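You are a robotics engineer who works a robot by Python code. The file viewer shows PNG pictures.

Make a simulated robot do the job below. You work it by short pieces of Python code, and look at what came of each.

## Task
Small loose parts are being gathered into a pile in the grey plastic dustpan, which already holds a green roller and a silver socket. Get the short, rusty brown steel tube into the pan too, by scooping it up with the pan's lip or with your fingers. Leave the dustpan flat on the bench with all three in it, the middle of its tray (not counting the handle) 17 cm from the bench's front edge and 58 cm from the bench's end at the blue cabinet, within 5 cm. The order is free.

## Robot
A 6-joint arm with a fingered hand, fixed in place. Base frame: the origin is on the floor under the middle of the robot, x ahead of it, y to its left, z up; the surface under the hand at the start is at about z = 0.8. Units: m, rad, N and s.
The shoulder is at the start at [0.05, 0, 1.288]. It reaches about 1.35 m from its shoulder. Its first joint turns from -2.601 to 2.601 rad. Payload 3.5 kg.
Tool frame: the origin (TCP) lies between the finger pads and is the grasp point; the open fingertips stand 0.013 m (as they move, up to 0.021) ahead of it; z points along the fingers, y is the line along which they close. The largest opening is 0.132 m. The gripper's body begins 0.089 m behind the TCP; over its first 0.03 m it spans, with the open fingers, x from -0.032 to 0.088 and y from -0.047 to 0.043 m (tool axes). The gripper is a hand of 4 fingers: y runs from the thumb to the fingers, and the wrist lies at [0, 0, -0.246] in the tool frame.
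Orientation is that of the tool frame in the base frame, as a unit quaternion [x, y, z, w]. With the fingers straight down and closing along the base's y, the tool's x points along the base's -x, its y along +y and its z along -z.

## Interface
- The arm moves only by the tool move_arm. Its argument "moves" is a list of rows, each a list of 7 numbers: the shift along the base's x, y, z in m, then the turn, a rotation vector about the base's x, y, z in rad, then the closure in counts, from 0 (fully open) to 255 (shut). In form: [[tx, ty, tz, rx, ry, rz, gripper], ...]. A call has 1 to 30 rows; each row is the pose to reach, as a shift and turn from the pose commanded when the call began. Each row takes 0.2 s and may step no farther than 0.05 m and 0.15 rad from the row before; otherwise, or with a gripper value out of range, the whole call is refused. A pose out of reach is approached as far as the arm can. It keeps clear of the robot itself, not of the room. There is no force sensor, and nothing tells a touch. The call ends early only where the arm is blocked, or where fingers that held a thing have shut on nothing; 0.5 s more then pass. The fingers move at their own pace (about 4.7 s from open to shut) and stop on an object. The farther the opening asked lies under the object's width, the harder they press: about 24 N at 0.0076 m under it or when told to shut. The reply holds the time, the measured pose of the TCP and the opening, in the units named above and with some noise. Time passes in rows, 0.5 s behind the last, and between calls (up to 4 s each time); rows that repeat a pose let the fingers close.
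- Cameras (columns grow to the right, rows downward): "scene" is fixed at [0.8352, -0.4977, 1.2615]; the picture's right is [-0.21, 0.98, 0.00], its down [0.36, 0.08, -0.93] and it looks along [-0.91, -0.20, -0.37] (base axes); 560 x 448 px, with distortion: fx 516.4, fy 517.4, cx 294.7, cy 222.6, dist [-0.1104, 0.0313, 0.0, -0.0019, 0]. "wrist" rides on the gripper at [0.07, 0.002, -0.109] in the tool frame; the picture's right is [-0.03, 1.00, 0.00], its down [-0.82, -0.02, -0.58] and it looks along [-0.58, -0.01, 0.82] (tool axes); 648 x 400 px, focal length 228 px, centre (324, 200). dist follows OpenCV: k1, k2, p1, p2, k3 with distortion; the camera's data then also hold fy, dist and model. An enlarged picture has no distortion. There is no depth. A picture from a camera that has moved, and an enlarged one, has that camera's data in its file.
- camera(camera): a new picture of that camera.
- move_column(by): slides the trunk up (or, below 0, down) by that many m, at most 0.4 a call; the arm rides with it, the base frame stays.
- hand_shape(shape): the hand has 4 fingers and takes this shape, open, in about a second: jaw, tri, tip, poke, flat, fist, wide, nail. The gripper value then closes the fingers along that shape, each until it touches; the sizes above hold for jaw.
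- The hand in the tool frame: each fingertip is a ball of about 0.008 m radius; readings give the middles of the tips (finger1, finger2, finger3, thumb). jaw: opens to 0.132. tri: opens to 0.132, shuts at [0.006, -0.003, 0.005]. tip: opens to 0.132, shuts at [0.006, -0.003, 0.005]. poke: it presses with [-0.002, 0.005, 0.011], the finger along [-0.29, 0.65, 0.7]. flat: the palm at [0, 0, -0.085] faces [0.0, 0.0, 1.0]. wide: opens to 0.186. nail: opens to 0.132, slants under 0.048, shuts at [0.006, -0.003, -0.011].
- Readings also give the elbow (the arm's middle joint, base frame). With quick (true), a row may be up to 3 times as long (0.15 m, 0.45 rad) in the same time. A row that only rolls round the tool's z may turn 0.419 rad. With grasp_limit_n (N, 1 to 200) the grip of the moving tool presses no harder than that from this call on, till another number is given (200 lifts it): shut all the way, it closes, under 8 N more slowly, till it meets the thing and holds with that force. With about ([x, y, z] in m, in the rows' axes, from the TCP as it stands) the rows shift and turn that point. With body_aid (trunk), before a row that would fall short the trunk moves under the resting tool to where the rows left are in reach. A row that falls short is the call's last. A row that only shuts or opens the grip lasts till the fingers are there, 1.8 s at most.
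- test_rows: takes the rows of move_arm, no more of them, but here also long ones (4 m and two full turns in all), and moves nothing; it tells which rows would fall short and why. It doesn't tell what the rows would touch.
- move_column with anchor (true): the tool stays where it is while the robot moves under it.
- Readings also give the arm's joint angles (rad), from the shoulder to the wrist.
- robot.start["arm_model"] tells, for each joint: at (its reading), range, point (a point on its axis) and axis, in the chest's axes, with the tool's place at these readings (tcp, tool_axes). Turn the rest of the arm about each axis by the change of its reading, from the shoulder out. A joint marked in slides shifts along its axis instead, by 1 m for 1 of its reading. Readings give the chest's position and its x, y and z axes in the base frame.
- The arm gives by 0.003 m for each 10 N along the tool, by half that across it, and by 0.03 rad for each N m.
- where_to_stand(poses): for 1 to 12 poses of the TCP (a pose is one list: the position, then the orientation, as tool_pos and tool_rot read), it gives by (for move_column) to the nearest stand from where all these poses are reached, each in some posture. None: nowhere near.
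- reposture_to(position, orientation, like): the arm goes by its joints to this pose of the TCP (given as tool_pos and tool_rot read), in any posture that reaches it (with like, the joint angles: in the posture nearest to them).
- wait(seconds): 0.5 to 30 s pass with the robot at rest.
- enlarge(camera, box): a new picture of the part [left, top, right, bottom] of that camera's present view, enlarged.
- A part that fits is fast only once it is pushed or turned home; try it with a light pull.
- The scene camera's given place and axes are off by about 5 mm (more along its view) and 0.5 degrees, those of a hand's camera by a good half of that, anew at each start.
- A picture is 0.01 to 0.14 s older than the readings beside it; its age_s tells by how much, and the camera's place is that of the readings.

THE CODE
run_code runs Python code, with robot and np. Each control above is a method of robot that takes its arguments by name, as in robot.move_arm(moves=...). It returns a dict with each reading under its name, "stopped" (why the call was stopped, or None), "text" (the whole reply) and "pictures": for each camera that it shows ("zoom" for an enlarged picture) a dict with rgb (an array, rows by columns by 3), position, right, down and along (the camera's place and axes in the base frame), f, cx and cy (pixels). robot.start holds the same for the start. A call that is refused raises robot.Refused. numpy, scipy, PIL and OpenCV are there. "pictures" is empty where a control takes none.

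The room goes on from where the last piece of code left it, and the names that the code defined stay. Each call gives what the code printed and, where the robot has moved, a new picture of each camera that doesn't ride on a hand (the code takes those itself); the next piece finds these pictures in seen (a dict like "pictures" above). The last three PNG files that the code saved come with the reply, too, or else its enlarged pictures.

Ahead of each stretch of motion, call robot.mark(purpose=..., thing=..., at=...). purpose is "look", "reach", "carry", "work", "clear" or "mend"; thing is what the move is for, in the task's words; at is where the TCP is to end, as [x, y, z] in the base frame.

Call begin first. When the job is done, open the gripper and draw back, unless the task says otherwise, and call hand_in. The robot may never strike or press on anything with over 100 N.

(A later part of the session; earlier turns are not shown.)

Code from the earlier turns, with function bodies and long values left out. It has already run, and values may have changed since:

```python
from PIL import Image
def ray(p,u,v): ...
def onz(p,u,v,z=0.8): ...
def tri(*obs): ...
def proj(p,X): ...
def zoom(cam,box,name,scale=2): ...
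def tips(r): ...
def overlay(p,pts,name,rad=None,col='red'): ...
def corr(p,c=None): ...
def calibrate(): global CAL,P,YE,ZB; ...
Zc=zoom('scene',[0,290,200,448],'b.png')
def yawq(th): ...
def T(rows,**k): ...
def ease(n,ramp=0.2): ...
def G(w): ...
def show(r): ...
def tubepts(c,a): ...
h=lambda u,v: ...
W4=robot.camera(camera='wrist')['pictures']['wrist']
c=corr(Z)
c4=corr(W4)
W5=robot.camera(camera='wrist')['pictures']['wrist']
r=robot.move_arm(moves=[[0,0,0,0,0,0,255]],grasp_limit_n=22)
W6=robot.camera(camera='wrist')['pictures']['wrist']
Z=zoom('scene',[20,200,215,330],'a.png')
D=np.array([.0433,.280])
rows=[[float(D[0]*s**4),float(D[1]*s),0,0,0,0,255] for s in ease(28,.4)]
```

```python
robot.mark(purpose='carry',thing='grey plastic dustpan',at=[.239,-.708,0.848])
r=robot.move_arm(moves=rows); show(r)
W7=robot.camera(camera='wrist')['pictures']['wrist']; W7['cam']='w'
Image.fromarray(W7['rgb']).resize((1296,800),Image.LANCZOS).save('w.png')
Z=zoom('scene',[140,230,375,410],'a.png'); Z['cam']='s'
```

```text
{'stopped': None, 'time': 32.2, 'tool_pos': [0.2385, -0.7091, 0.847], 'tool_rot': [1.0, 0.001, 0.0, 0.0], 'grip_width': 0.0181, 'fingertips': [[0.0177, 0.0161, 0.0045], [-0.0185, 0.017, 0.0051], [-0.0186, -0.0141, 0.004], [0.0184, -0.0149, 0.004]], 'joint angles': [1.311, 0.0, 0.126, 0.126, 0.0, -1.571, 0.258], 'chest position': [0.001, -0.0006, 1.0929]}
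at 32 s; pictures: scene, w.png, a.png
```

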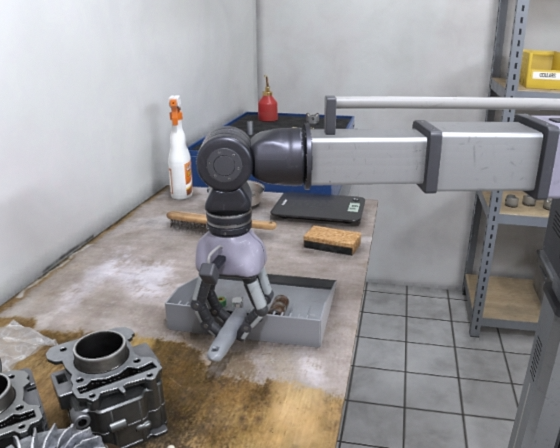

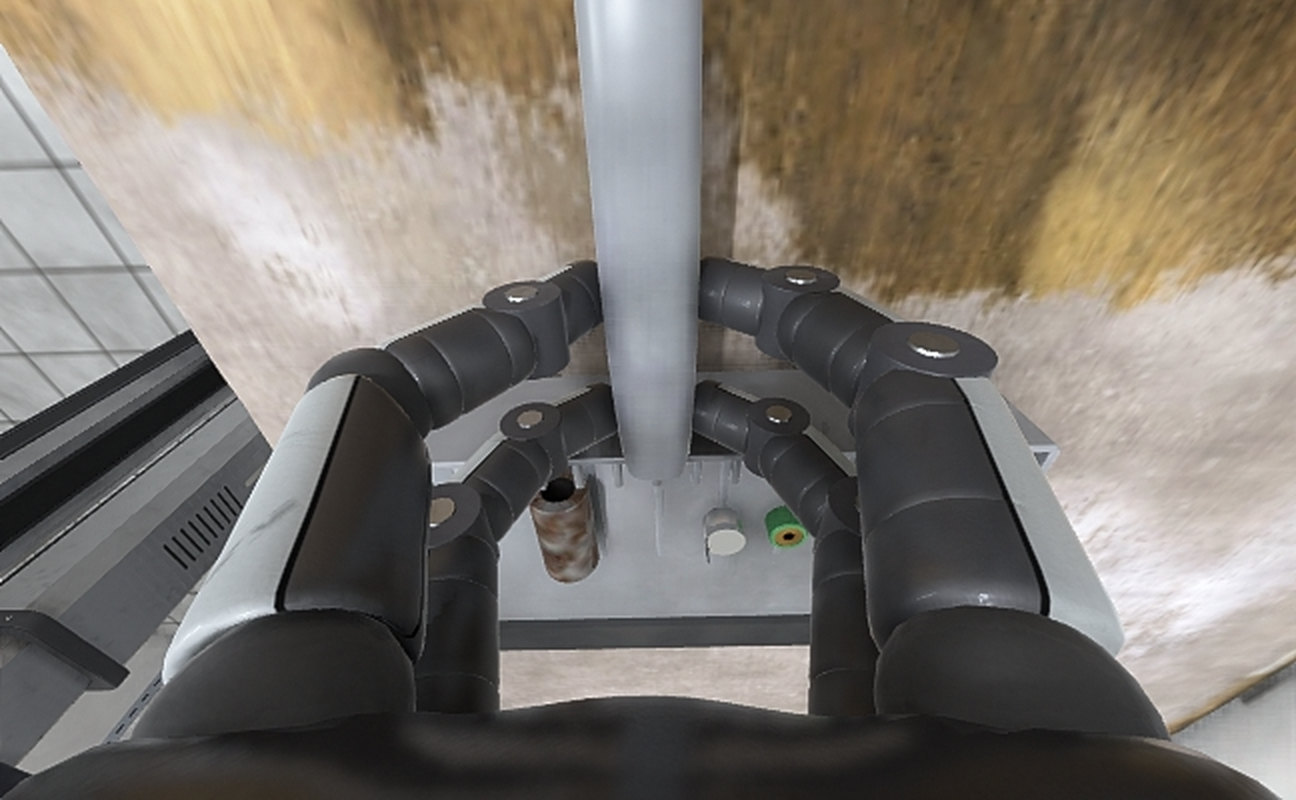

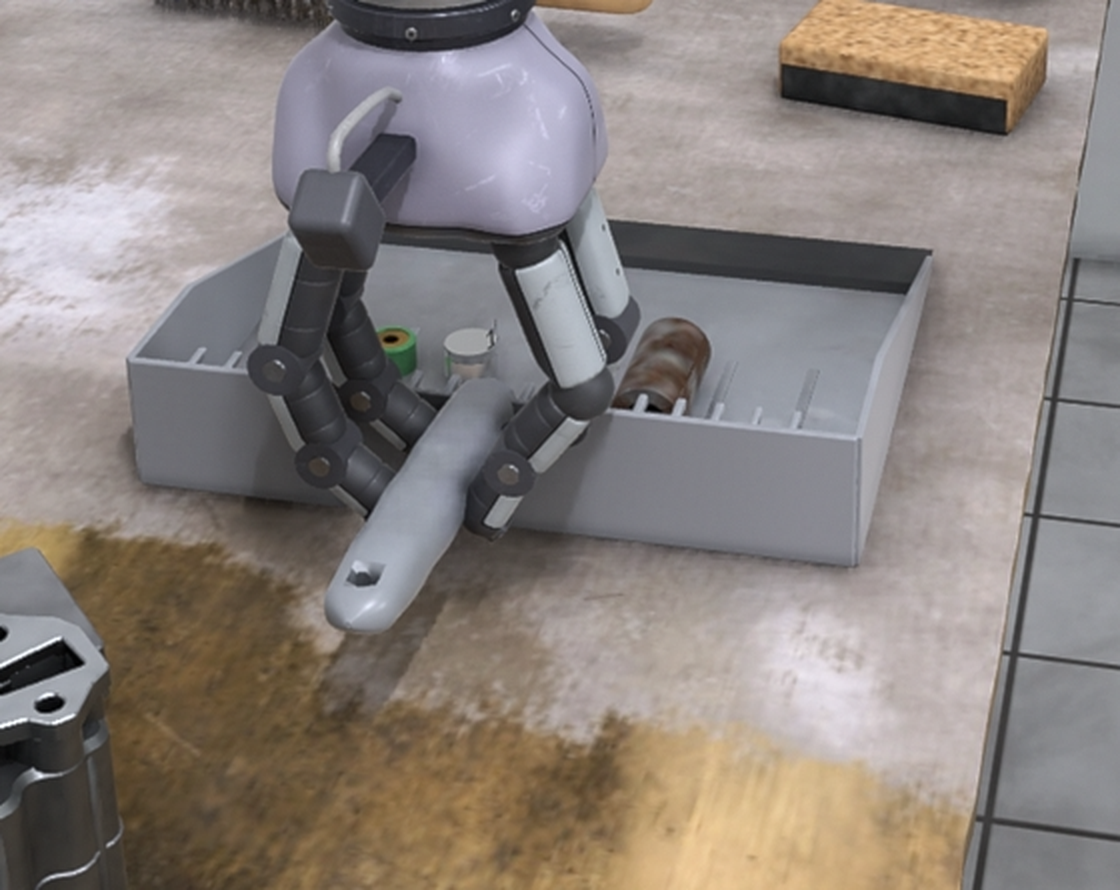

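```python
c=corr(Z); a1=onz(c,933,251,.8005); a2=onz(c,141,483,.8); a3=onz(c,858,566,.8)
m=(a1+a2)/2; print(a1,a2,a3,'from front',YE-m[1],'from end',m[0]-P['corner'][0])
if abs(YE-m[1]-.17)<.015 and abs(m[0]-P['corner'][0]-.58)<.015:
    robot.mark(purpose='clear',thing='grey plastic dustpan',at=[.239,-.709,1.0])
    r=robot.move_arm(moves=[[0,0,0,0,0,0,round(G(.062))]]); show(r)
    if r['grip_width']>.05:
        r=robot.move_column(by=0.155); show(r)
W8=robot.camera(camera='wrist')['pictures']['wrist']; W8['cam']='w'
Image.fromarray(W8['rgb']).resize((1296,800),Image.LANCZOS).save('w.png')
Z=zoom('scene',[140,230,375,410],'a.png'); Z['cam']='s'
```

```text
[-0.0121 -0.5907  0.8005] [ 0.2053 -0.8303  0.8   ] [ 0.2004 -0.5872  0.8   ] from front 0.17261271500755604 from end 0.578233509249572
{'stopped': None, 'time': 33.7, 'tool_pos': [0.2385, -0.709, 0.8471], 'tool_rot': [1.0, -0.001, 0.0, 0.0], 'grip_width': 0.0611, 'fingertips': [[0.0172, 0.0382, 0.005], [-0.0181, 0.0381, 0.0048], [-0.018, -0.0391, 0.0052], [0.0182, -0.0375, 0.0047]], 'joint angles': [1.309, 0.0, 0.126, 0.126, -0.002, -1.571, 0.262], 'chest position': [0.001, -0.0004, 1.0929]}
{'stopped': None, 'time': 35.8, 'tool_pos': [0.2379, -0.7083, 1.0042], 'tool_rot': [1.0, -0.001, 0.0, 0.0], 'grip_width': 0.0612, 'fingertips': [[0.0172, 0.0382, 0.005], [-0.0181, 0.0381, 0.0048], [-0.018, -0.0391, 0.0052], [0.0173, -0.0392, 0.0045]], 'joint angles': [1.309, 0.0, 0.126, 0.126, -0.002, -1.571, 0.262], 'chest position': [0.0002, 0.0004, 1.25]}
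at 36 s; pictures: scene, w.png, a.png
```

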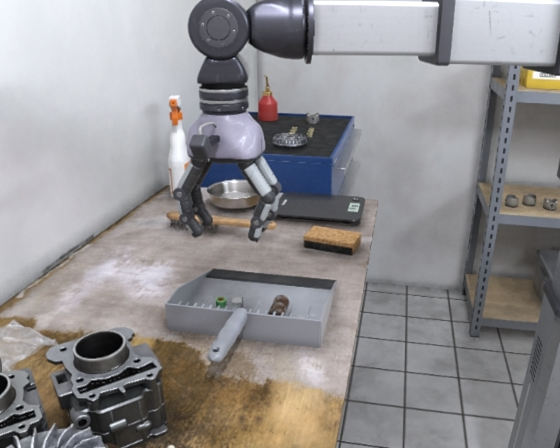

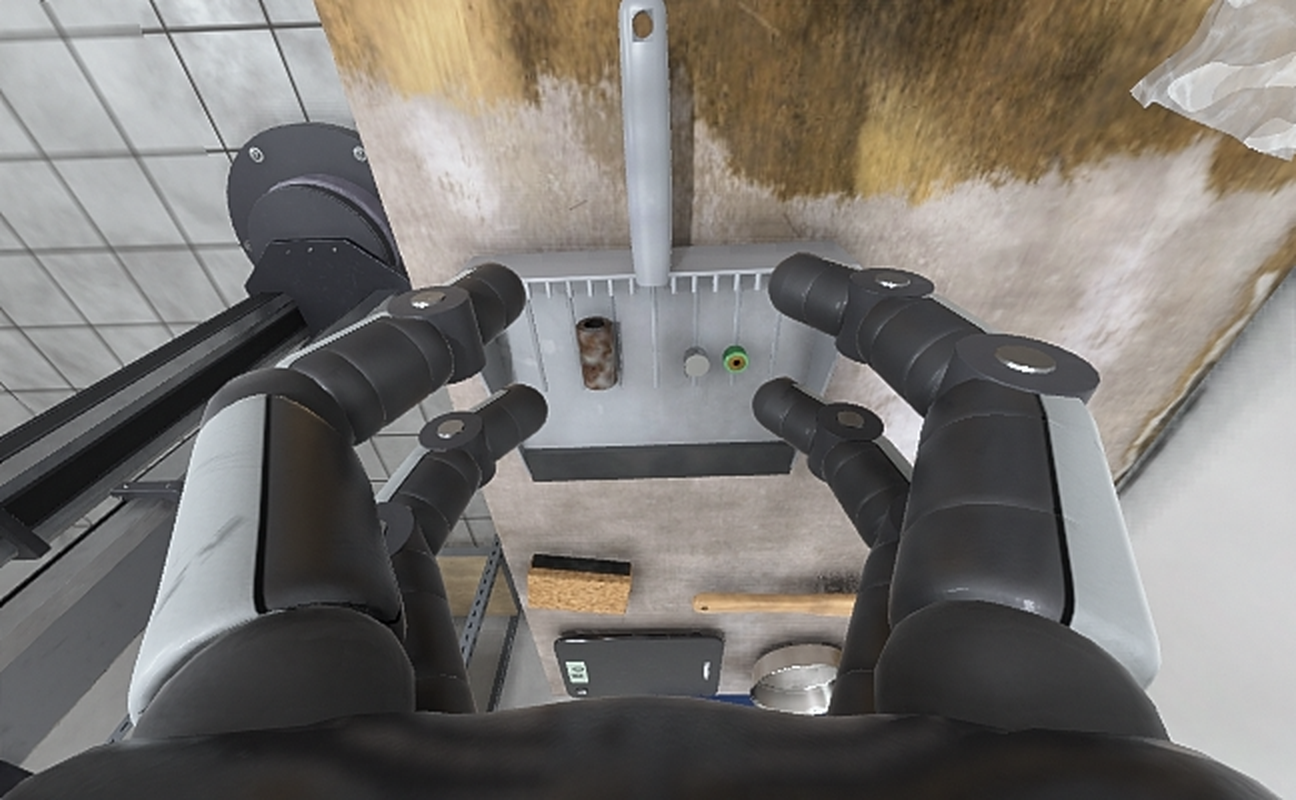

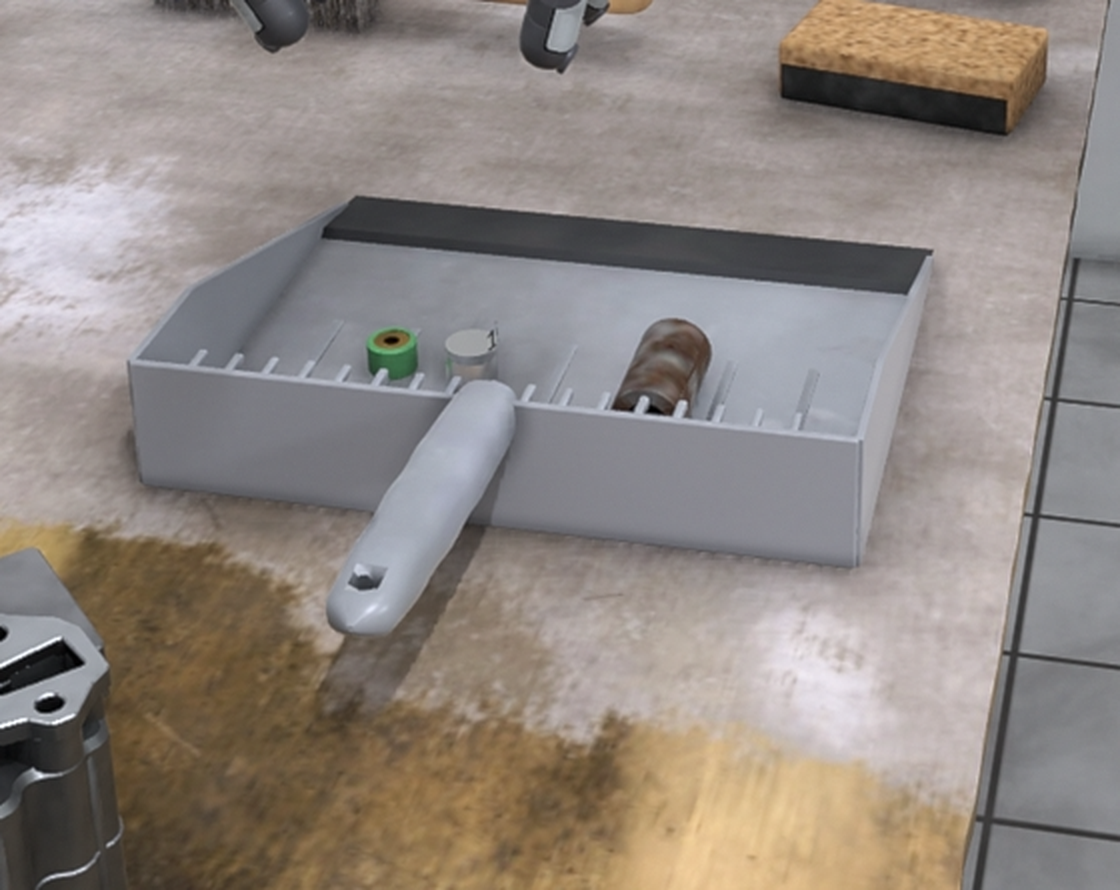

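Request:
hand_in()

```text
Handed in.
```

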